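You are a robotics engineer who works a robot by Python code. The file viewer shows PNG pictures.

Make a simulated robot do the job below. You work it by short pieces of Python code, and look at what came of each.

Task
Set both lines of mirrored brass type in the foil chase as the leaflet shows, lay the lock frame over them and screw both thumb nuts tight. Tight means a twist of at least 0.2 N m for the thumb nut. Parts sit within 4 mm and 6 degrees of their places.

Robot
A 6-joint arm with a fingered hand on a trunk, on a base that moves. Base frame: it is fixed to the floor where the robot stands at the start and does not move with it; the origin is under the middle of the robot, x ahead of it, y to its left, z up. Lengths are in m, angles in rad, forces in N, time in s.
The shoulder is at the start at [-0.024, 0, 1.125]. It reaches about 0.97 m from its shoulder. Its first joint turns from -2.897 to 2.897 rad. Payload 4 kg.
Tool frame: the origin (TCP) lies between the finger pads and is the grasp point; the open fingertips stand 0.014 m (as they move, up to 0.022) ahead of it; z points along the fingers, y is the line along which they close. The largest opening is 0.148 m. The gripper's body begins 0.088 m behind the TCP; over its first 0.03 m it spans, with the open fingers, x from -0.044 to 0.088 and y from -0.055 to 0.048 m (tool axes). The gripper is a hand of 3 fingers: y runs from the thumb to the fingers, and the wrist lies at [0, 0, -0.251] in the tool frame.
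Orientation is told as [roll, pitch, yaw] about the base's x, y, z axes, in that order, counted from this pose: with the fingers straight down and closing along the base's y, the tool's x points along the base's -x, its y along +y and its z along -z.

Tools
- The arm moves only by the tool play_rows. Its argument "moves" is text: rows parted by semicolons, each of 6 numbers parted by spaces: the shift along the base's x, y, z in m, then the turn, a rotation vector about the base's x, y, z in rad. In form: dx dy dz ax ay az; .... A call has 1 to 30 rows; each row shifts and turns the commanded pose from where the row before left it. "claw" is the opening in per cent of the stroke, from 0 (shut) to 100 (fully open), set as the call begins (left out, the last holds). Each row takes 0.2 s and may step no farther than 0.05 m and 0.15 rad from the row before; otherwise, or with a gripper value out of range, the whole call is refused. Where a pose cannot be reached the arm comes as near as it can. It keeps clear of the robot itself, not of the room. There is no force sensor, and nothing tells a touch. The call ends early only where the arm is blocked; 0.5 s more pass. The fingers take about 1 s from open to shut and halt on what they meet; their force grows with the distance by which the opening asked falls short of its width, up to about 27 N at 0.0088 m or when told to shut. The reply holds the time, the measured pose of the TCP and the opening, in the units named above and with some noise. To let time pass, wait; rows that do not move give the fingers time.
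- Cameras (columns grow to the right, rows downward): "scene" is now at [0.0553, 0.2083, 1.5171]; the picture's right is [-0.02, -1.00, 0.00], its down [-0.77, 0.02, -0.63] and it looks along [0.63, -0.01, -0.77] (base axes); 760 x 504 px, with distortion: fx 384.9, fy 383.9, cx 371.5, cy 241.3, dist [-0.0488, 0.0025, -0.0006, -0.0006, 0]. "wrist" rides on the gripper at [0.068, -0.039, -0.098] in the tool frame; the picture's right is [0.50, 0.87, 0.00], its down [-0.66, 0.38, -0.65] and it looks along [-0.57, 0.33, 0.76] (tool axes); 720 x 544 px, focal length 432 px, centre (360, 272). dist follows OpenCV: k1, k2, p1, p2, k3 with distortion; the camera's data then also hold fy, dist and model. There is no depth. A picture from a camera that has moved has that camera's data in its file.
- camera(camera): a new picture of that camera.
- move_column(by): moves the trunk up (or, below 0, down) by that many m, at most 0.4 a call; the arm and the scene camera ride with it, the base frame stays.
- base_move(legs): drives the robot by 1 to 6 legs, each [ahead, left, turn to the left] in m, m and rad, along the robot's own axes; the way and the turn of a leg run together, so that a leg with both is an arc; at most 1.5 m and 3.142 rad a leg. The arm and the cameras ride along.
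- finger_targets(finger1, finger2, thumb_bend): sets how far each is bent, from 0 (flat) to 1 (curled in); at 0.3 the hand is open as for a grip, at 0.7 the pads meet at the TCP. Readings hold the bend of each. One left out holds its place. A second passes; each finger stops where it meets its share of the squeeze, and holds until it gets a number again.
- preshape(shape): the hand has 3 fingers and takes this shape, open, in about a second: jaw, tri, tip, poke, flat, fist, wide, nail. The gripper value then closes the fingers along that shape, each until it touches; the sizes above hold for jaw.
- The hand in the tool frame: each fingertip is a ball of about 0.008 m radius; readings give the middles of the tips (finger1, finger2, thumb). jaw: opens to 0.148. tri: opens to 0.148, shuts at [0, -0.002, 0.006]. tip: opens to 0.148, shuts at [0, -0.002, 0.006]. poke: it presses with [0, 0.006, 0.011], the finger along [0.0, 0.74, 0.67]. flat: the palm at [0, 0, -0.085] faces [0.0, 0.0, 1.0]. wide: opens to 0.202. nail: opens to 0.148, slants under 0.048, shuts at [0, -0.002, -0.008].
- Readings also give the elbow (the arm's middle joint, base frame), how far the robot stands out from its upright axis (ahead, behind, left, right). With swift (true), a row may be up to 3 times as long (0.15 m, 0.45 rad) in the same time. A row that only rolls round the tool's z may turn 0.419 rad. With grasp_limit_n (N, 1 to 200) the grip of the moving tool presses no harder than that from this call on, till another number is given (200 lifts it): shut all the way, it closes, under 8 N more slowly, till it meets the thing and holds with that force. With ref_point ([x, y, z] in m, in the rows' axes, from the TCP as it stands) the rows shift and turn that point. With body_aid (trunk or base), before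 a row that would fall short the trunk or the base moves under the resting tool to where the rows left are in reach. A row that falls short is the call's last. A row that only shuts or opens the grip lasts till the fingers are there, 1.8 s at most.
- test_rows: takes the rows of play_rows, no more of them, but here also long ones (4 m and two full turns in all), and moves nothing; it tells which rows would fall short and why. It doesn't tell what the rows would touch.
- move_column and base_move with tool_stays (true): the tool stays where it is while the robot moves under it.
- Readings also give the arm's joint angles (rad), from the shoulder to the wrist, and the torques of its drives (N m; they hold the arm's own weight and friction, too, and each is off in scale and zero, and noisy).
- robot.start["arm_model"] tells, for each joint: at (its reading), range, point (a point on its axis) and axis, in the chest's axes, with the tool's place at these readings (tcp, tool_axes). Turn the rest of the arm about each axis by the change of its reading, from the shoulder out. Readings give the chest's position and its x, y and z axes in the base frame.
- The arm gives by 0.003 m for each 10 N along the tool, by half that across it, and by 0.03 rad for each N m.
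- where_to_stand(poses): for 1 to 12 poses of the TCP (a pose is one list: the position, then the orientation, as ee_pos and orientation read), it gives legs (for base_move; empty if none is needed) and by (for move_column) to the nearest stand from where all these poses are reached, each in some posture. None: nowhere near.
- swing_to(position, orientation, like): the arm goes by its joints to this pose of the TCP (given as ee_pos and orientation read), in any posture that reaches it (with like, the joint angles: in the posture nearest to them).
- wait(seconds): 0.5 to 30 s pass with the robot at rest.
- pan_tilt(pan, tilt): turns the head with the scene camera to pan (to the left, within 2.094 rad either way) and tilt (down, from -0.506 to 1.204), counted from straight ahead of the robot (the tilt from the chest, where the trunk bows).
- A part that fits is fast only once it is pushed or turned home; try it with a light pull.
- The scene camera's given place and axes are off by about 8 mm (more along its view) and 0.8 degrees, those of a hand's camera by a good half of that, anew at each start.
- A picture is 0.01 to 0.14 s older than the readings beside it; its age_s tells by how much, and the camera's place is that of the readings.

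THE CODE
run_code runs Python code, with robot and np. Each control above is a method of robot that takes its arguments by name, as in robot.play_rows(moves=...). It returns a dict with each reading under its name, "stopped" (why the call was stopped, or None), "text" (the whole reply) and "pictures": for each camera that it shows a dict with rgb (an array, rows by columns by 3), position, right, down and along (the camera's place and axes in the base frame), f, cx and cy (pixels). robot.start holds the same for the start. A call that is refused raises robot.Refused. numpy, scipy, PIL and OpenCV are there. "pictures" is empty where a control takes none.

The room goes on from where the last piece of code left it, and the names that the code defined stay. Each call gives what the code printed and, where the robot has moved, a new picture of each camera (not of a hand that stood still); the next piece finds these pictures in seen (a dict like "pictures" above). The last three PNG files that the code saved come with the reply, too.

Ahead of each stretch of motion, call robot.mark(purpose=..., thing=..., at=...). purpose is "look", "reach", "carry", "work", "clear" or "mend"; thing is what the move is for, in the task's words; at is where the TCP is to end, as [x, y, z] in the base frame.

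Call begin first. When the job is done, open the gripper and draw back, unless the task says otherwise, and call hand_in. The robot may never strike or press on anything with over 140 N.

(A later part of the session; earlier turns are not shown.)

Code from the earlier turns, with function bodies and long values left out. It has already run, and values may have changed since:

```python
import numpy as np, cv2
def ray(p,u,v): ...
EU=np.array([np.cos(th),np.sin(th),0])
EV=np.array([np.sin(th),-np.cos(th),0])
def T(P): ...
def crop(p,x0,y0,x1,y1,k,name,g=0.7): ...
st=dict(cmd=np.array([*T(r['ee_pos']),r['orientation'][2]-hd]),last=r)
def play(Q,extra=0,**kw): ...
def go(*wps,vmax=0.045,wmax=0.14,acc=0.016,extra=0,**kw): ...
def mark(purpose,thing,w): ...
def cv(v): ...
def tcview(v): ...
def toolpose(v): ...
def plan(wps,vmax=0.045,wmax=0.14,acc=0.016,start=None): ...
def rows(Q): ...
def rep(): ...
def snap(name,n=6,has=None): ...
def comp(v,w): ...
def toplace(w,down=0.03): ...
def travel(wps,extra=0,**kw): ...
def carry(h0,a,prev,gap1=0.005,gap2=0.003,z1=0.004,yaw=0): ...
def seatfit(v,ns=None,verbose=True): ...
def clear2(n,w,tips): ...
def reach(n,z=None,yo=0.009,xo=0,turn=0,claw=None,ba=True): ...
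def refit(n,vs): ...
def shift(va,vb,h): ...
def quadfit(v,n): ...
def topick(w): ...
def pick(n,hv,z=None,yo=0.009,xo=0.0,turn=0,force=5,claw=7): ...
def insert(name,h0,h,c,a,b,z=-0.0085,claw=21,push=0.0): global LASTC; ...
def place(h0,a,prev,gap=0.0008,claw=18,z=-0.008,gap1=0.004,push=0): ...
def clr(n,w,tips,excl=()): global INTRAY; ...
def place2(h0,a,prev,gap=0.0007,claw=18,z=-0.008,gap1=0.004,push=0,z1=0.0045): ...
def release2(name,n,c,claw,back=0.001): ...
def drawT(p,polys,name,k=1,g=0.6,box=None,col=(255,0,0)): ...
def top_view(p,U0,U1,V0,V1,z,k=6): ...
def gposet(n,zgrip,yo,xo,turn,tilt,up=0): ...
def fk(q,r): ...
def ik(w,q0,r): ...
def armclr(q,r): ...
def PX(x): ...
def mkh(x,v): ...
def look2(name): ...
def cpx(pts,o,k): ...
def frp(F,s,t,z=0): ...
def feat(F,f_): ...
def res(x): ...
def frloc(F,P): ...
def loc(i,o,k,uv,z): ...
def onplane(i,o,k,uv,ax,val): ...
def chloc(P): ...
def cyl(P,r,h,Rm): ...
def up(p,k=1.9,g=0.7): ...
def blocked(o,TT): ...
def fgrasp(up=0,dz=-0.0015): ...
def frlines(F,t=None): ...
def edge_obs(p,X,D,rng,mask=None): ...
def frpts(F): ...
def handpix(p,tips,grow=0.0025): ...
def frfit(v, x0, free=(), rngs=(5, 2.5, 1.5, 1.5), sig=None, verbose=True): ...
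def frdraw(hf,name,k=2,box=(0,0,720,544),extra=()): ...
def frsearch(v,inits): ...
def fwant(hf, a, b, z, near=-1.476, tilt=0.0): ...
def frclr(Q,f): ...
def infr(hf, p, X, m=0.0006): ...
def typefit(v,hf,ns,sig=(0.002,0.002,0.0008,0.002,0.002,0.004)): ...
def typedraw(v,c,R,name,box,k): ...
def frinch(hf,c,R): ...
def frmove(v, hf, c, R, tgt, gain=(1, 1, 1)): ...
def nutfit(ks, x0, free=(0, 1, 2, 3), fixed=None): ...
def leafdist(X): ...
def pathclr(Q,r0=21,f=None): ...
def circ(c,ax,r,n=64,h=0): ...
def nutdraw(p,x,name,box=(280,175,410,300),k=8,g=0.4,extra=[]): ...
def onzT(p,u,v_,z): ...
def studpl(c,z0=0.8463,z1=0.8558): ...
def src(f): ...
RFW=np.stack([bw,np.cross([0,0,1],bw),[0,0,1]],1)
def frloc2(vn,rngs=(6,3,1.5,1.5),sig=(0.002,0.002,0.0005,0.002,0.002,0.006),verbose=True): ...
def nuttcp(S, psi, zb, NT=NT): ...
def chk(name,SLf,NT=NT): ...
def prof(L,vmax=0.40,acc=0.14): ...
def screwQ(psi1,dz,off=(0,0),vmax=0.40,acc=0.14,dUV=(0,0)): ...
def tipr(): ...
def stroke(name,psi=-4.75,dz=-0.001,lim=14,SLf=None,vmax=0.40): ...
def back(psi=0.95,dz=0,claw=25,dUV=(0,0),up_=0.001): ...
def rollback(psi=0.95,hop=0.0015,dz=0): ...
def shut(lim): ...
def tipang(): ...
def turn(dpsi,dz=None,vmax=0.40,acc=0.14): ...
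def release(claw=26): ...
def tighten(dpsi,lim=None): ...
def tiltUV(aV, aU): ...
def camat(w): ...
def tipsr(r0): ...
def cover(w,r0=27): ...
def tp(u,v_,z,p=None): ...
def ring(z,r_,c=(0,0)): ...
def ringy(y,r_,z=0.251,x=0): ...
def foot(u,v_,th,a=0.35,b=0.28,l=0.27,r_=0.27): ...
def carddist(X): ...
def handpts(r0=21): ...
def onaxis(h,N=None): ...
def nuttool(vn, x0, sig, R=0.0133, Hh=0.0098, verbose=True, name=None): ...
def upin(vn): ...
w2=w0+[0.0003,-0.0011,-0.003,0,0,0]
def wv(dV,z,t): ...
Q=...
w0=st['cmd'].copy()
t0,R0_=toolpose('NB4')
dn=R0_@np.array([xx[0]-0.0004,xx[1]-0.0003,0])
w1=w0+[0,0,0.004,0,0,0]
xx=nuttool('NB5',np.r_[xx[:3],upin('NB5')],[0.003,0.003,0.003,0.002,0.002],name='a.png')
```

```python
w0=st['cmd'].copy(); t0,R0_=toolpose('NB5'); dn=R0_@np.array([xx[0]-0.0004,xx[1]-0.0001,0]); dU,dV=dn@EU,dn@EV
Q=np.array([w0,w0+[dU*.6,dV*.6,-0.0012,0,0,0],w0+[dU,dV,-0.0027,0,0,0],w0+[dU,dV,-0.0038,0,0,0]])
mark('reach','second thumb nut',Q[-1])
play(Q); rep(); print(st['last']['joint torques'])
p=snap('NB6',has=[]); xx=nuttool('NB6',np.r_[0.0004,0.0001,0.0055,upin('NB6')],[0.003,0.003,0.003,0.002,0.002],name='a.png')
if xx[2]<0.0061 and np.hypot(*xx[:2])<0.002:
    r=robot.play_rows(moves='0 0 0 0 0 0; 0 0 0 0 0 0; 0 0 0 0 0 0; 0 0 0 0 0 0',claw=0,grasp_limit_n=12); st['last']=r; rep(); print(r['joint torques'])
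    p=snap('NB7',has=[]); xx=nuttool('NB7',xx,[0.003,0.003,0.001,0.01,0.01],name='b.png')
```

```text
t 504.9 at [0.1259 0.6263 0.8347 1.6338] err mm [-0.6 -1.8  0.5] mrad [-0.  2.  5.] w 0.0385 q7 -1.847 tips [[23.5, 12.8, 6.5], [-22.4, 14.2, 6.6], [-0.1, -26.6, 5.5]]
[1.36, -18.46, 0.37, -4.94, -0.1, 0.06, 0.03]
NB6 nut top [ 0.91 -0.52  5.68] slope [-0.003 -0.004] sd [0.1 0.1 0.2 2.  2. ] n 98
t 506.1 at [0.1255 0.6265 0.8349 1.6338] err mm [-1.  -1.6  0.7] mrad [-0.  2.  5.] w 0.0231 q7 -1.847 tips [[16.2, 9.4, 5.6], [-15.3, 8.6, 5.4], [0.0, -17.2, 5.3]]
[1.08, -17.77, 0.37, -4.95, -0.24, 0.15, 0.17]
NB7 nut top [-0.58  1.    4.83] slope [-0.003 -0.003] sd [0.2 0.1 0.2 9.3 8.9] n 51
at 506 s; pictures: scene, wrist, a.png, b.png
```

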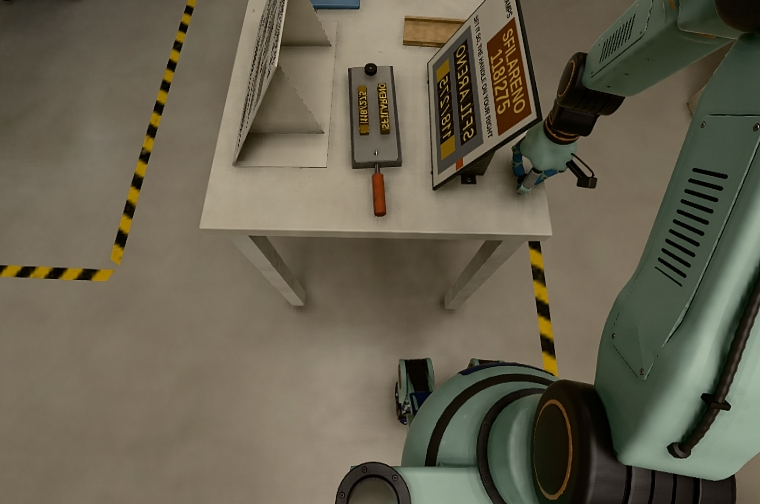

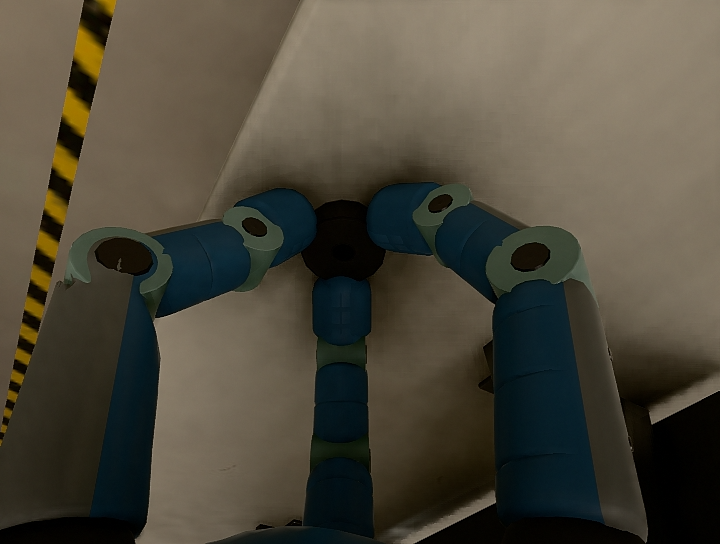

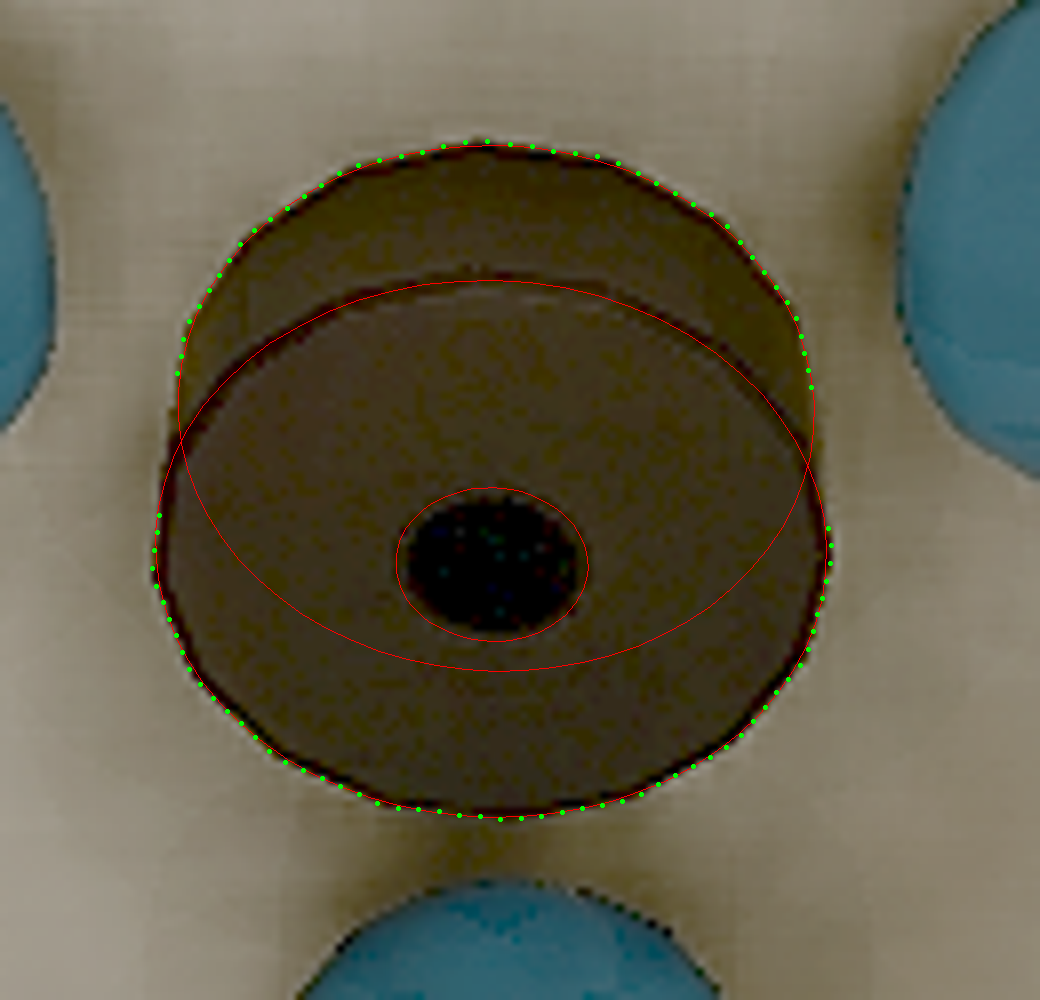

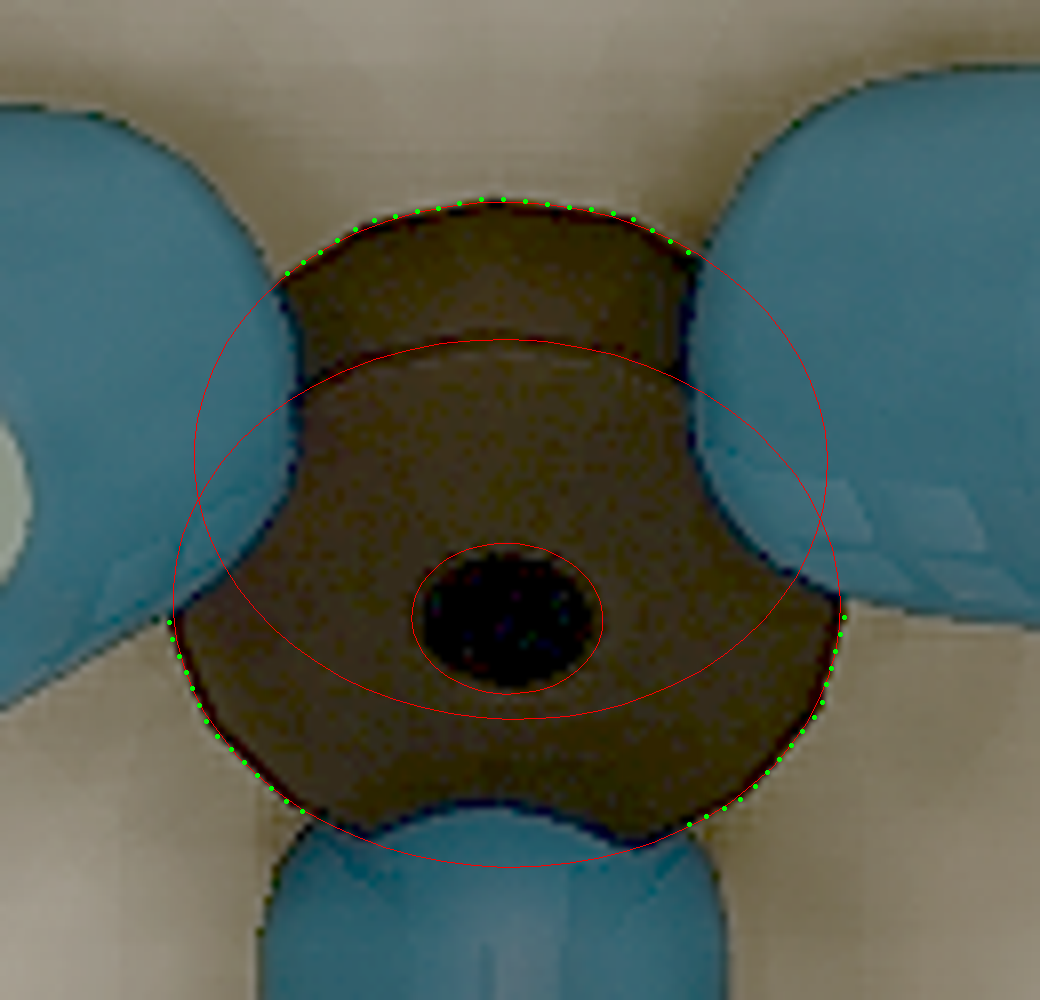

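```python
SRT=np.array([0.159,0.332])
w=st['cmd']+[-0.002,0.001,0.016,0,0,0]
mark('carry','second thumb nut',(SRT[0],SRT[1],0.866))
go(w,acc=0.003,vmax=0.008)
p=snap('NB8',has=[]); xx=nuttool('NB8',xx,[0.003,0.003,0.0005,0.03,0.03],name='b.png')
wps=[(0.075,0.632,0.872,1.75),(0.008,0.60,0.892,2.0),(-0.005,0.51,0.90,2.35),(0.02,0.41,0.902,2.7),(0.09,0.348,0.901,3.03),(SRT[0],SRT[1],0.898,3.28)]
Q=plan(wps,acc=0.012); print(len(Q)); print(pathclr(Q,21,f=carddist)); print(min(pathclr(Q,21)))
r=st['last']; q=np.array(r['joint angles'])
for w in list(Q[::2])+[Q[-1]]: q,e=ik(np.array(w),q,r); print(np.round(w[:4],3),np.round(q,2),armclr(q,r))
```

```text
t 507.5 at [0.1247 0.6289 0.8498 1.6338] err mm [ 0.2 -0.2 -0.4] mrad [-0.  1.  6.] w 0.0223 q7 -1.847 tips [[16.2, 9.4, 5.6], [-16.3, 8.9, 5.7], [0.0, -17.2, 5.3]]
NB8 nut top [-0.97  1.32  5.08] slope [ 0.014 -0.009] sd [ 0.1  0.1  0.3 17.4 15. ] n 52
17
[(14.7, 25), (16.1, 25), (17.5, 24), (17.9, 23), (26.4, 23), (37.9, 23), (41.3, 23), (46.0, 21), (43.3, 18), (39.2, 18), (52.2, 28), (48.8, 28), (65.4, 28), (80.6, 28), (89.4, 28), (93.5, 28), (94.6, 28)]
(101.3, 23)
[0.125 0.629 0.85  1.634] [ 0.19  0.56  0.    1.98  0.05  0.47 -1.84] (441.1, 56.5)
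[0.101 0.632 0.861 1.682] [ 0.2   0.5   0.    2.06  0.06  0.45 -1.91] (445.2, 58.6)
[0.034 0.621 0.884 1.872] [ 0.21  0.34  0.    2.29  0.07  0.38 -2.12] (445.4, 77.7)
[-0.     0.567  0.897  2.147] [ 0.07  0.25  0.    2.41  0.03  0.35 -2.21] (404.0, 96.5)
[-0.004  0.489  0.901  2.422] [-0.18  0.24  0.    2.4  -0.06  0.37 -2.16] (333.5, 126.8)
[0.02  0.411 0.902 2.697] [-0.37  0.32  0.    2.26 -0.11  0.45 -2.2 ] (252.7, 169.6)
[0.076 0.355 0.901 2.972] [-0.44  0.44  0.    2.01 -0.1   0.57 -2.42] (178.5, 202.8)
[0.135 0.335 0.899 3.199] [-0.42  0.56  0.    1.78 -0.09  0.69 -2.69] (146.8, 218.9)
[0.159 0.332 0.898 3.28 ] [-0.41  0.6   0.    1.69 -0.08  0.73 -2.79] (144.1, 220.6)
[0.159 0.332 0.898 3.28 ] [-0.41  0.6   0.    1.69 -0.08  0.73 -2.79] (144.1, 220.6)
at 508 s; pictures: scene, wrist, b.png
```

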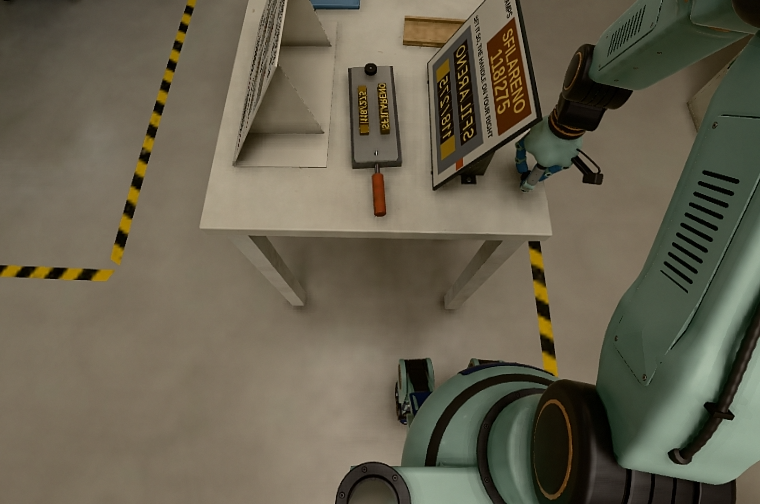

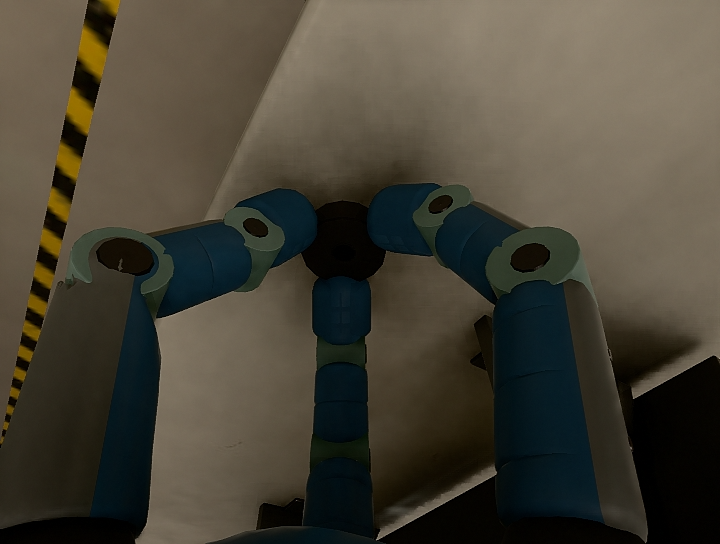

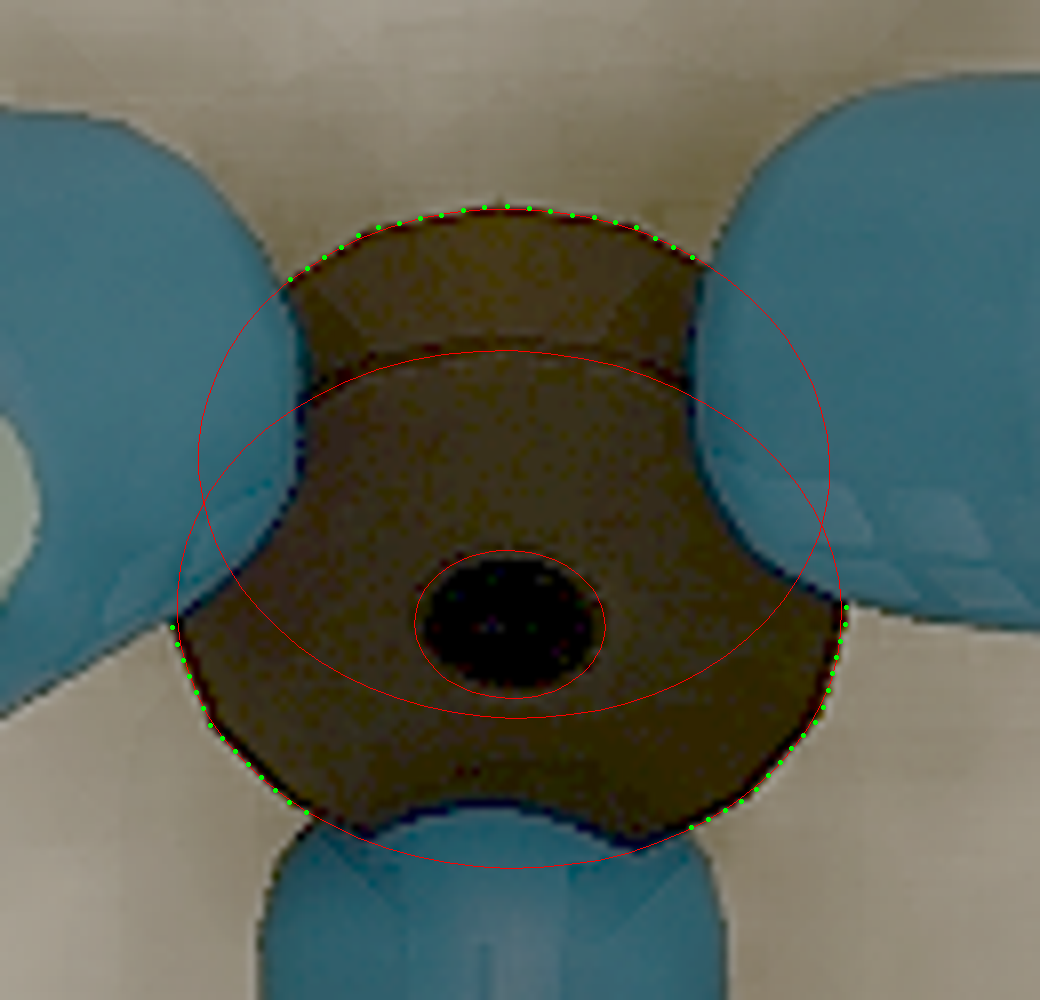

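```python
wps=[(0.075,0.632,0.872,1.75),(0.014,0.60,0.892,2.0),(0.003,0.51,0.90,2.37),(0.026,0.41,0.902,2.75),(0.092,0.348,0.901,3.09),(SRT[0],SRT[1],0.898,3.35)]
Q=plan(wps,acc=0.012); print(min(pathclr(Q[4:],21,f=carddist)))
mark('carry','second thumb nut',(SRT[0],SRT[1],0.866))
travel(wps)
p=snap('SB1',has=[]); v=cv('SB1')
xx=nuttool('SB1',xx,[0.003,0.003,0.0005,0.01,0.01],name='b.png')
crop(p,310,150,375,215,16,'a.png',0.6); print(st['last']['joint torques'])
```

```text
(23.7, 23)
rows 17 wmax 0.14
t 511.3 at [0.1576 0.3309 0.8979 3.3448] err mm [-1.4 -1.1 -0.1] mrad [-5.  0.  0.] w 0.0223 q7 -2.852 tips [[16.2, 9.4, 5.6], [-16.6, 9.3, 4.7], [0.0, -17.2, 5.3]]
SB1 nut top [-0.77  1.08  5.  ] slope [ 0.014 -0.008] sd [0.1 0.1 0.2 9.1 8.7] n 50
[-0.64, -20.44, 0.32, -6.59, -0.27, -0.03, 0.19]
at 511 s; pictures: scene, wrist, b.png, a.png
```

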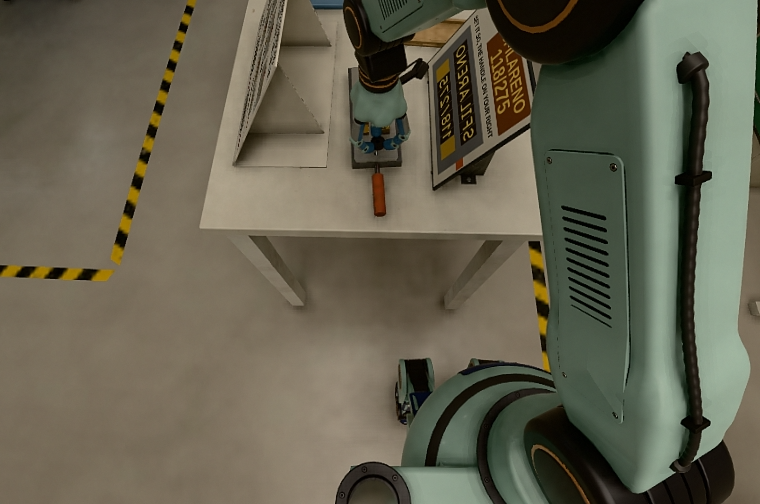

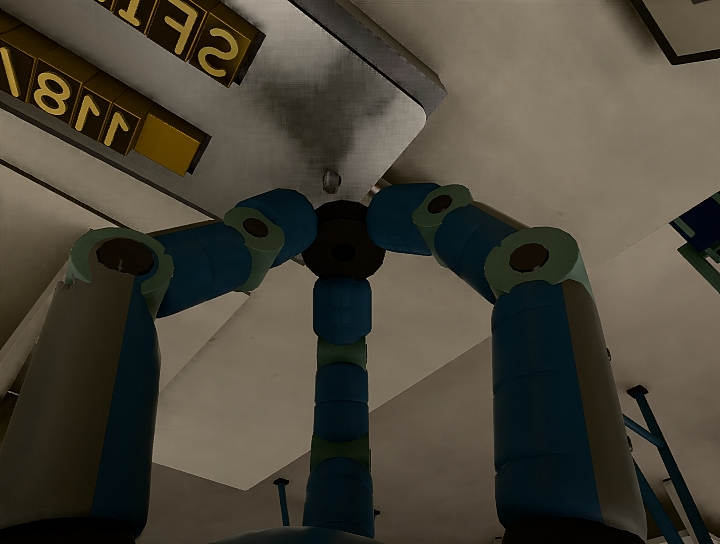

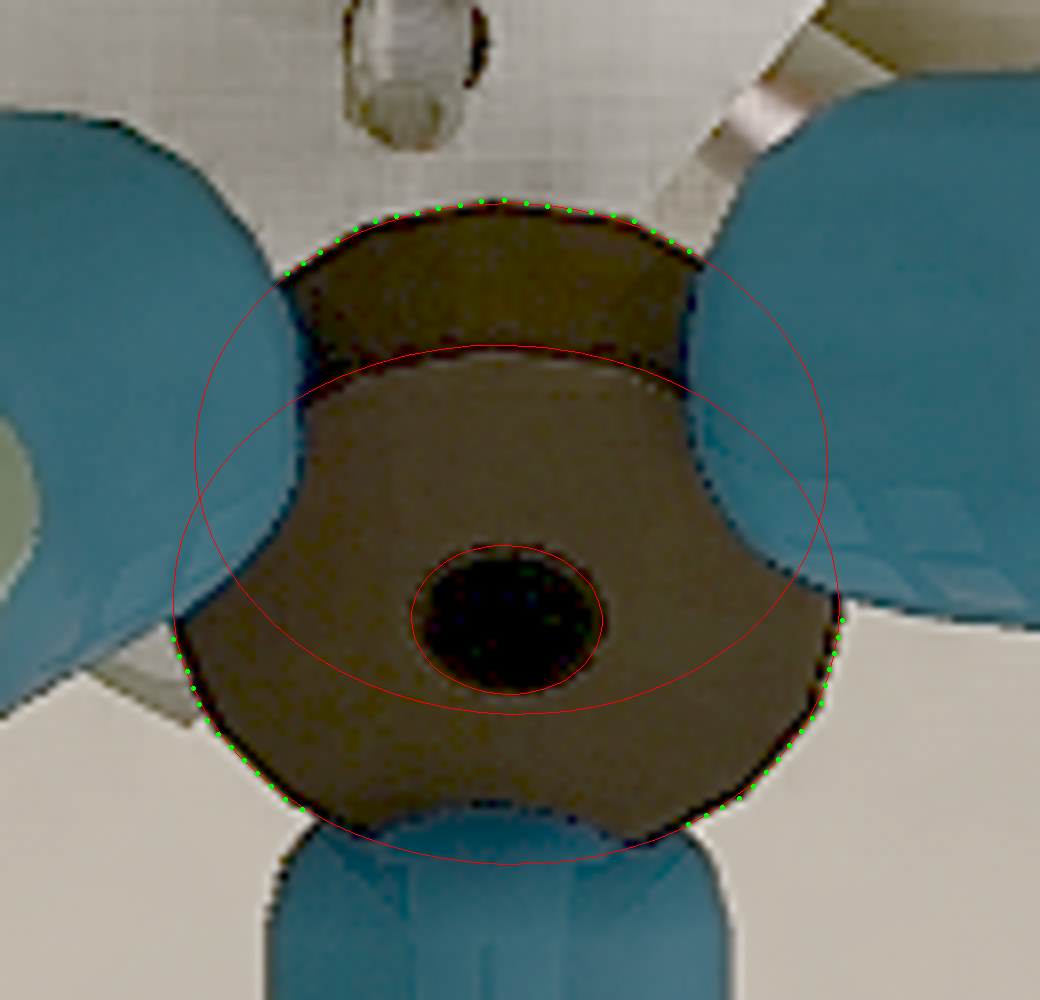

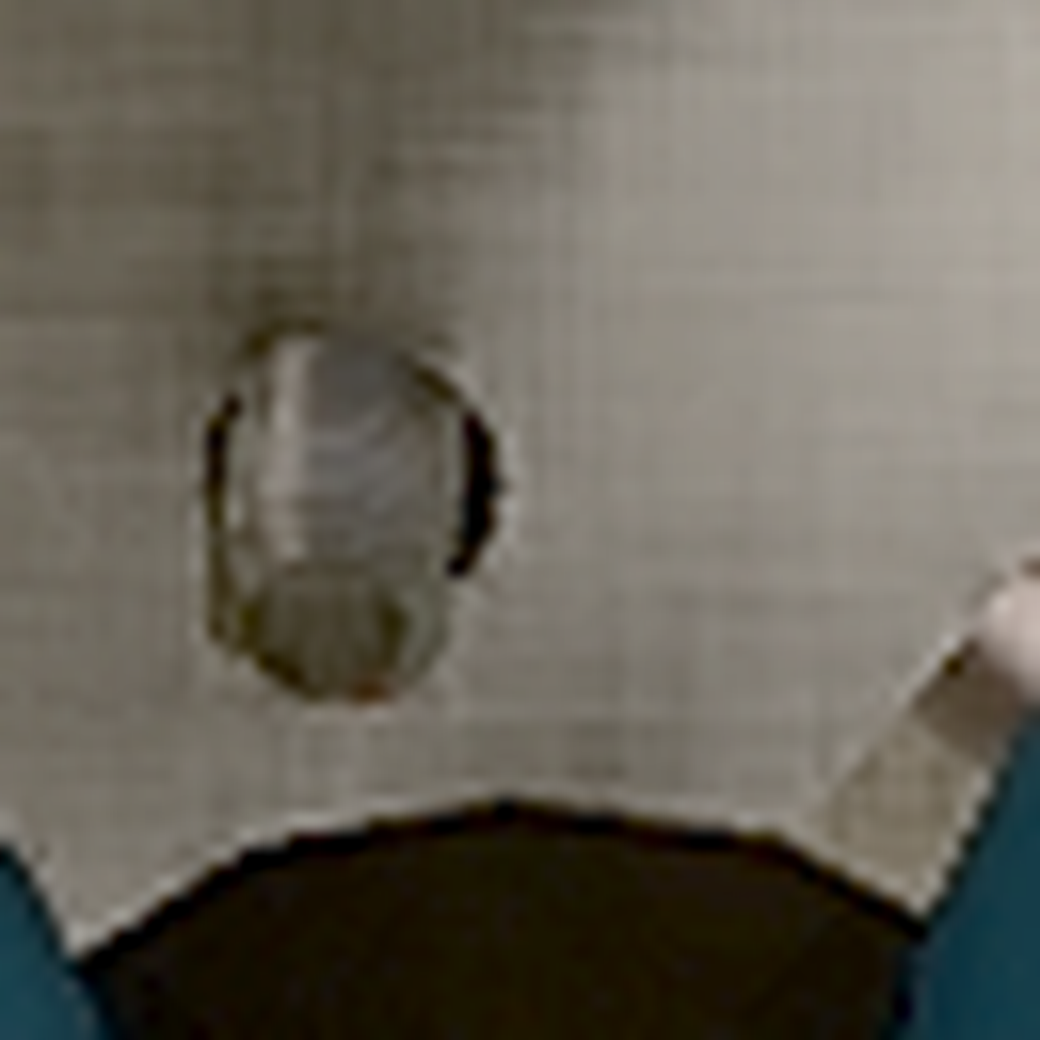

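```python
tipR=onzT(v,330.0,189.1,0.8558); print(T(tipR))
drawT(v,studpl(tipR),'a.png',k=16,g=0.6,box=(310,150,375,215))
PFW=tipR+0.108*RFW[:,0]; PFW[2]=0.8463
hf=frloc2('SB1',rngs=(8,4,2,1.5,1.5),sig=(0.002,0.002,0.0007,0.003,0.003,0.01)); frdraw(hf,'b.png')
t0,R0_=toolpose('SB1')
# the tip from the picture, at 9.5 mm over the fitted frame
o,d=ray(tcview('SB1'),330.0,189.1); n_=hf['R'][:,2]; s_=o+d*((hf['pos']+0.0095*n_-o)@n_)/(d@n_); SR=hf['R'].T@(s_-hf['pos']); print('stud in frame',SR*1000,'in tool',s_*1000)
tipR=t0+R0_@s_; print('stud world',T(tipR))
PFW=t0+R0_@hf['pos']; b_=R0_@hf['R'][:,0]; print('frame slope',b_[2],(R0_@hf['R'][:,1])[2],'yaw change',np.degrees(np.arctan2(np.cross(RFW[:,0],b_)[2],RFW[:,0]@b_)))
b_[2]=0; b_/=np.linalg.norm(b_); RFW=np.stack([b_,np.cross([0,0,1],b_),[0,0,1]],1); print(T(PFW))
NT2=np.array([-0.00065,0.001,0.005,0,0])
```

```text
[0.1616 0.3277 0.8558]
SB1 frame in tool [   8.97 -111.23   51.04] deg [ -0.16   0.03 -83.64] {} n 119 mad 0.15
stud in frame [-107.0024   -0.9943    9.5   ] in tool [-1.926  -4.7937 41.4002]
stud world [0.1619 0.3281 0.8565]
frame slope -0.0013312885068268144 -0.0022426430527563938 yaw change -0.14582116329291847
[0.2683 0.3173 0.8469]
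at 511 s; pictures: a.png, b.png
```

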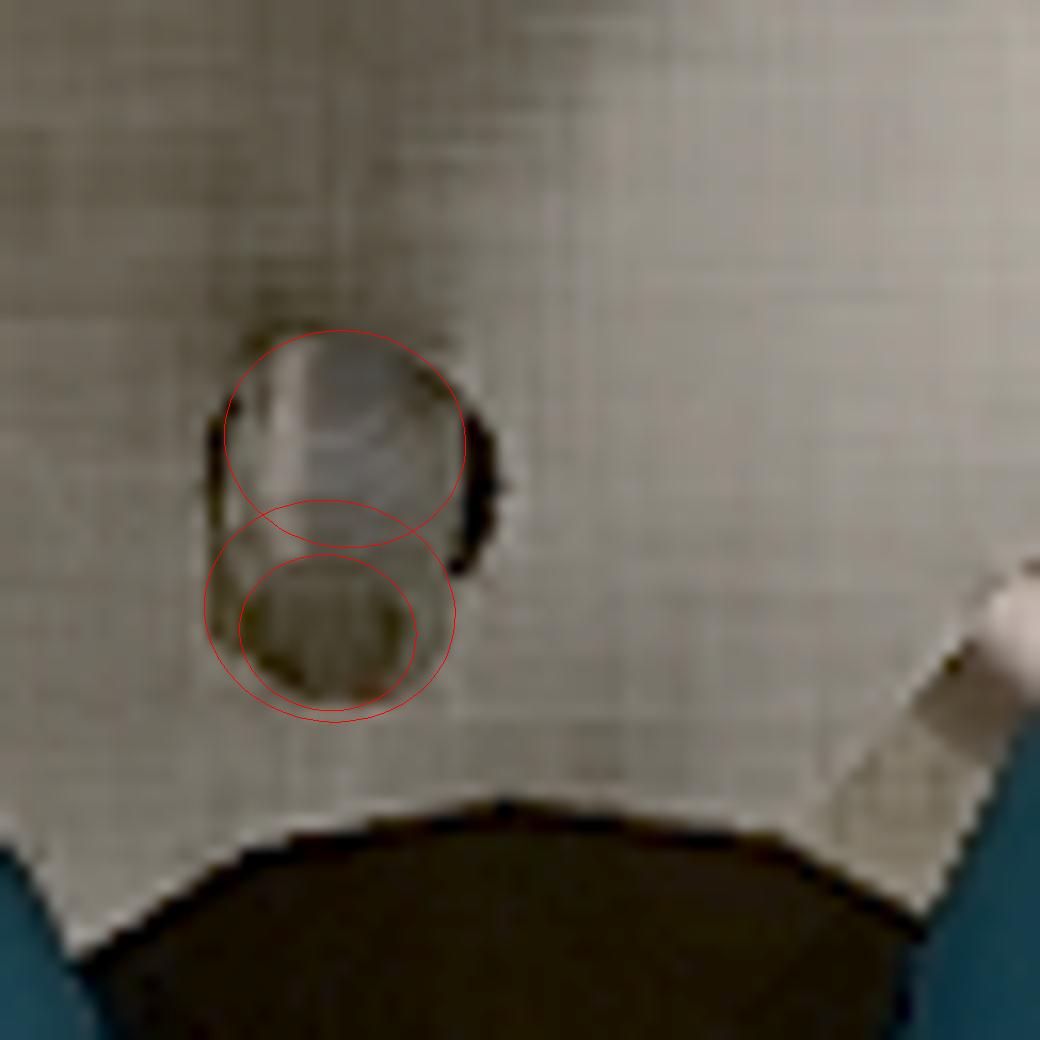

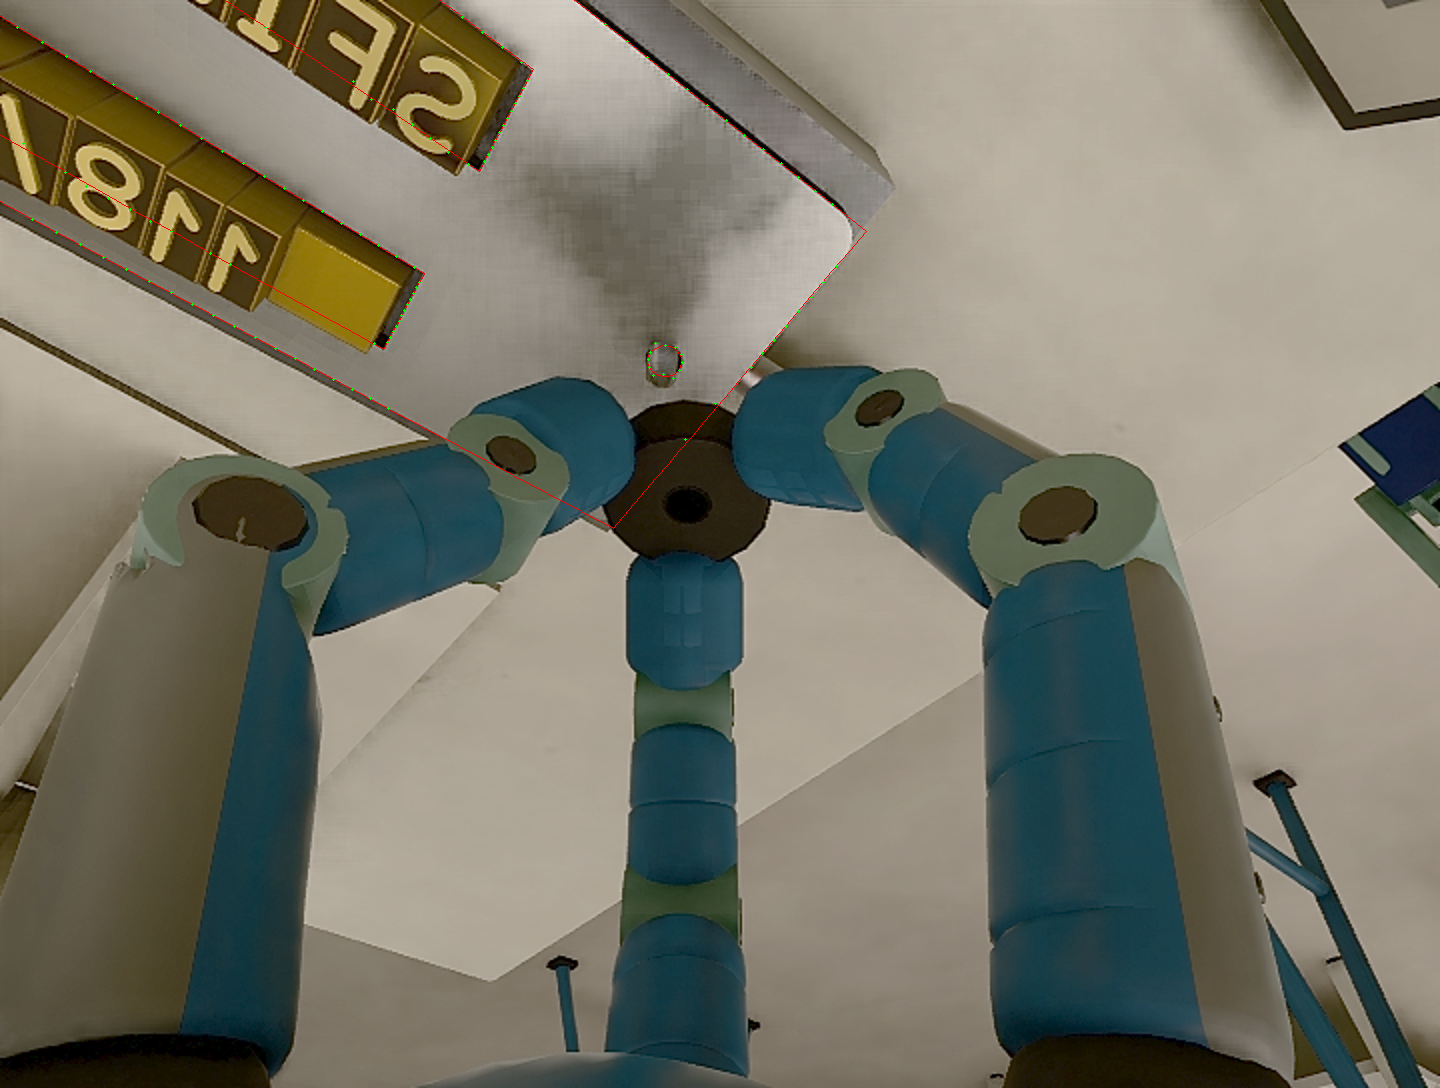

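```python
SRT=T(tipR)[:2]
wt=nuttcp(SRT,3.345,T(tipR)[2]+0.0025,NT2); w=comp('SB1',wt); print(wt,w)
wm=(st['cmd']+w)/2; wm[:2]=st['cmd'][:2]+0.75*(w[:2]-st['cmd'][:2])
go(wm,w,acc=0.006,extra=1)
hf,d=chk('SB2',SR,NT2); frdraw(hf,'a.png'); xx=nuttool('SB2',NT2,[0.003,0.003,0.0005,0.01,0.01],name='b.png')
```

```text
[0.163  0.3285 0.8738 3.345 ] [0.1644 0.3296 0.8739 3.3502 0.     0.    ]
t 512.5 at [0.1631 0.3306 0.873  3.3428] err mm [-1.4  1.  -0.9] mrad [-7.  1. -1.] w 0.0225 q7 -2.852 tips [[16.2, 9.4, 5.6], [-16.6, 9.3, 4.7], [0.0, -17.2, 5.3]]
SB2 frame in tool [   9.18 -105.2    26.63] deg [ -0.08  -0.03 -83.68] {} n 97 mad 0.08
stud tip in tool [-1.61  1.25 17.  ]  stud - nut bottom (U,V,z) mm [-0.44 -0.89 -2.2 ] stud world [0.1615 0.3293 0.856 ] tq [-0.29, -21.89, 0.24, -5.86, -0.22, -0.07, 0.1]
SB2 nut top [-1.02  1.18  5.1 ] slope [-0.    -0.002] sd [0.2 0.1 0.3 9.3 9. ] n 39
at 513 s; pictures: scene, wrist, a.png, b.png
```

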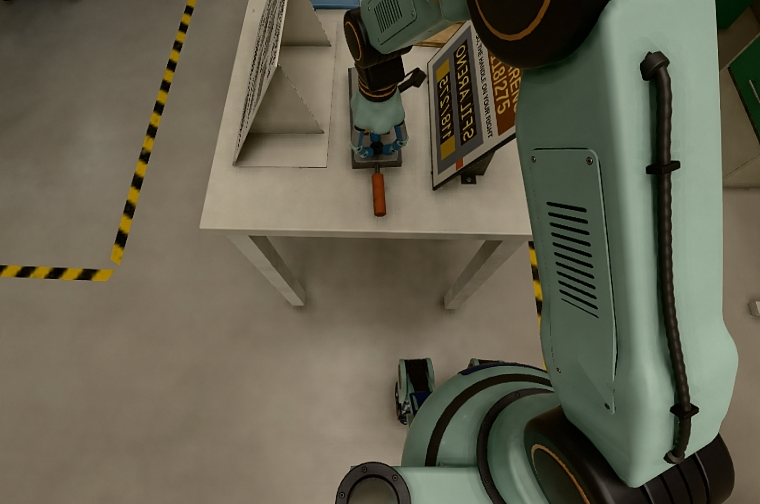

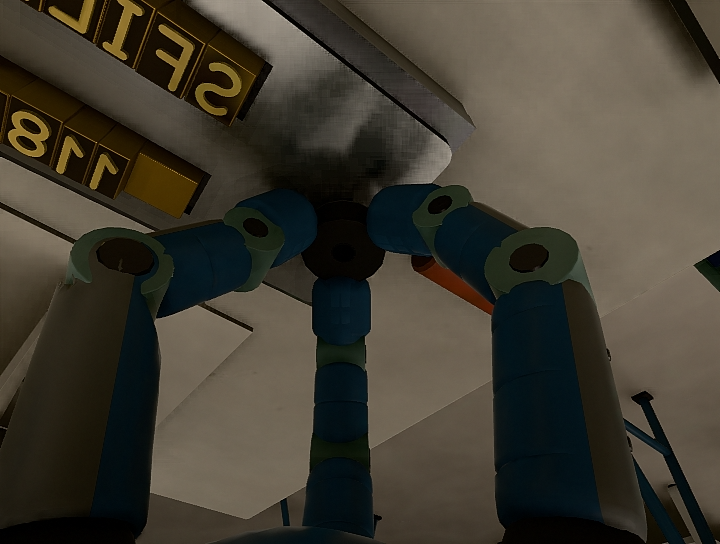

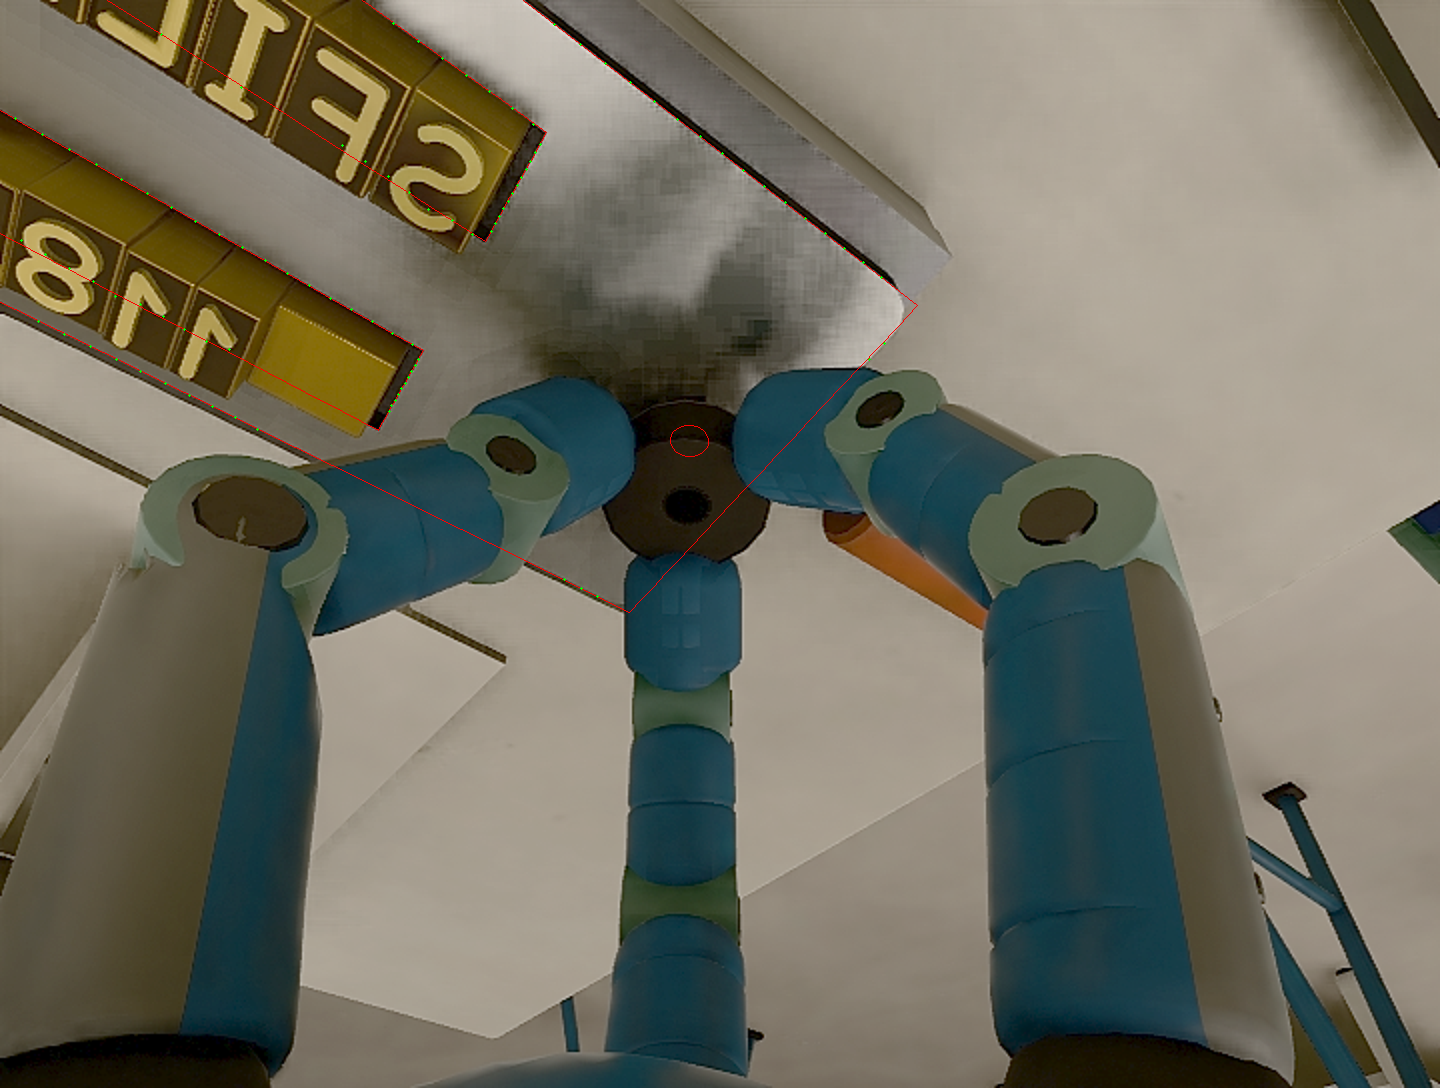

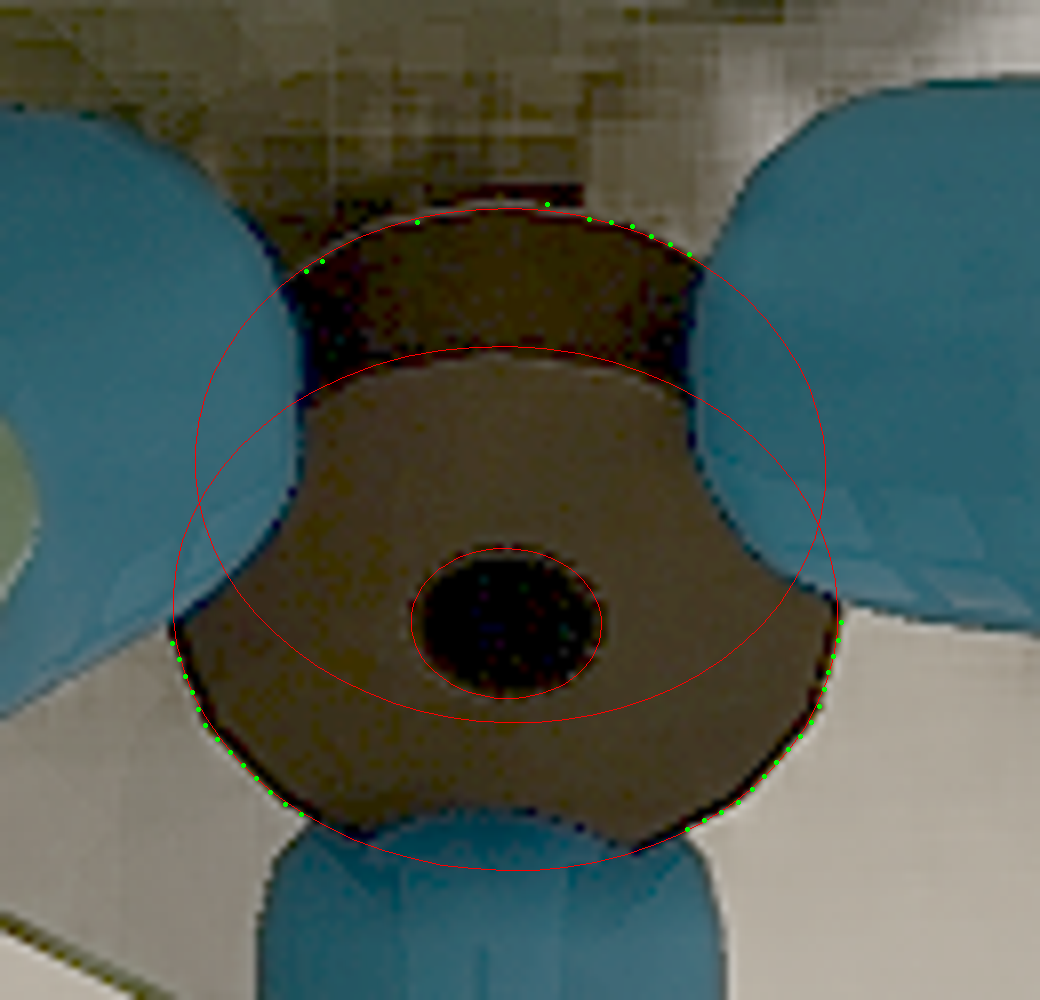

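```python
NT2=np.array([-0.0009,0.0011,0.005,0,0])
w0=st['cmd'].copy(); c_=np.array([-0.0003,-0.0008,0,0,0,0])
Q=np.array([w0]+[w0+c_+[0,0,-z_,0,0,0] for z_ in(0.001,0.0027,0.0046,0.0065,0.008,0.009)])
mark('carry','second thumb nut',Q[-1])
play(Q); rep()
hf,d=chk('SB3',SR,NT2); xx=nuttool('SB3',NT2,[0.003,0.003,0.0005,0.02,0.02],name='b.png')
```

```text
t 513.9 at [0.1643 0.3276 0.8658 3.3428] err mm [ 0.2 -1.1  0.9] mrad [-7.  1. -1.] w 0.0226 q7 -2.847 tips [[16.2, 9.4, 5.6], [-16.6, 9.3, 4.7], [0.0, -17.2, 5.3]]
SB3 frame in tool [  10.17 -105.37   18.59] deg [ -0.08  -0.08 -83.69] {} n 87 mad 0.08
stud tip in tool [-0.6   1.07  8.89]  stud - nut bottom (U,V,z) mm [0.08 0.29 5.91] stud world [0.1631 0.3273 0.8569] tq [-1.54, -21.76, 0.41, -6.16, 0.05, -0.02, 0.11]
SB3 nut top [-1.18  1.41  5.1 ] slope [ 0.003 -0.009] sd [ 0.2  0.1  0.3 15.8 13.7] n 44
at 514 s; pictures: scene, wrist, b.png
```

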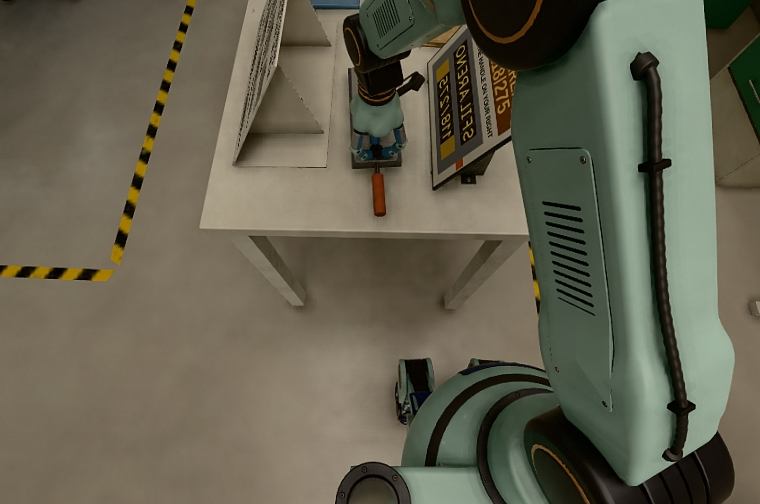

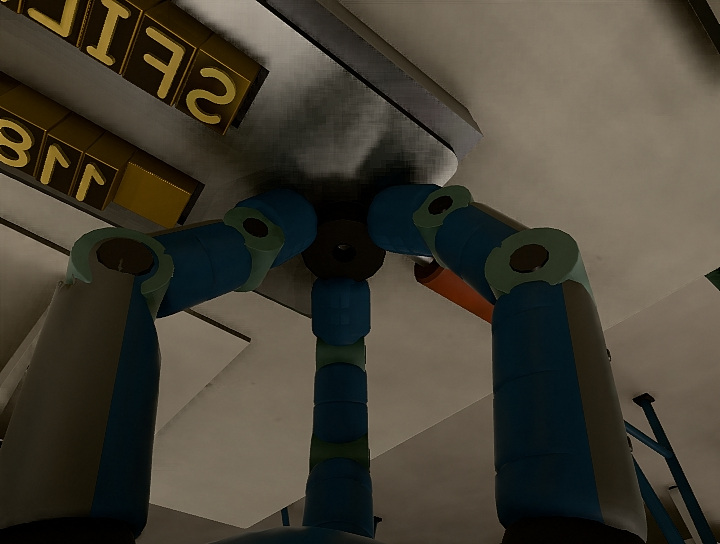

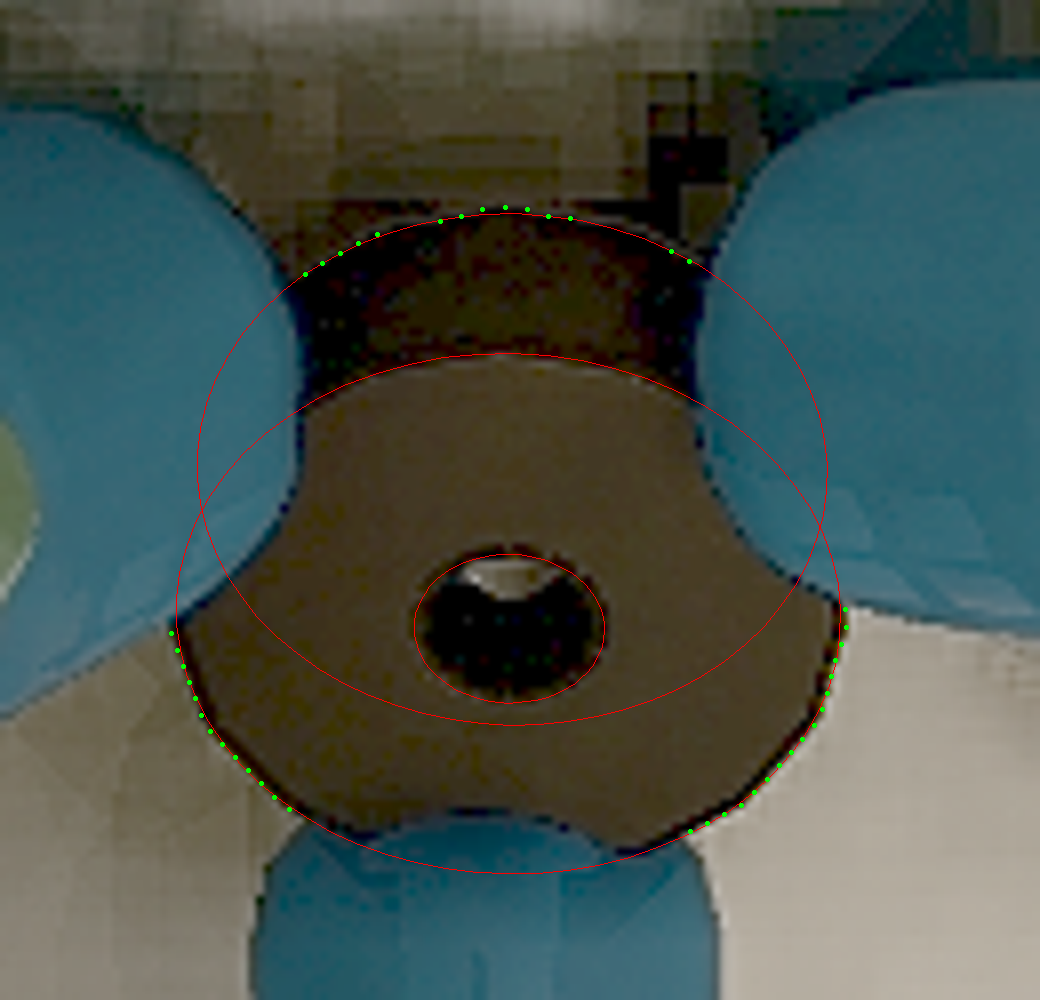

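```python
Q=screwQ(-2.37,-0.0012,off=(-0.0009,0.0011)); i=np.arange(len(Q)); Q[:,2]-=0.0007*np.minimum(i/2,1)
print(min(pathclr(Q,21)),min(pathclr(Q,21,f=carddist)))
t=robot.test_rows(moves='; '.join(rows(Q)))['text']; print(t[:60]); assert t.startswith('every')
mark('work','second thumb nut',Q[-1])
play(Q); rep()
hf,d=chk('SB4',SR,NT2); xx=nuttool('SB4',NT2,[0.003,0.003,0.001,0.02,0.02],name='b.png'); frdraw(hf,'a.png')
```

```text
(36.6, 28) (65.7, 28)
every row is in reach
fingertips at the last pose, as now be
t 517.7 at [ 0.164   0.3276  0.8631 -2.3784] err mm [-0.2 -0.4  0.1] mrad [-8. -1. -3.] w 0.0226 q7 2.883 tips [[16.2, 9.4, 5.6], [-15.9, 10.1, 5.2], [-0.4, -15.8, 5.5]]
SB4 frame in tool [ 65.1  -82.3   17.14] deg [  0.06  -0.05 -51.34] {} n 84 mad 0.31
stud tip in tool [-0.96  1.88  7.6 ]  stud - nut bottom (U,V,z) mm [-0.62  0.48  7.2 ] stud world [0.162  0.3283 0.8555] tq [-1.17, -19.76, 0.32, -5.74, 0.0, 0.14, 0.2]
SB4 nut top [-0.66  1.59  4.42] slope [-0.005  0.   ] sd [ 0.2  0.1  0.3 15.8 14.3] n 45
at 518 s; pictures: scene, wrist, b.png, a.png
```

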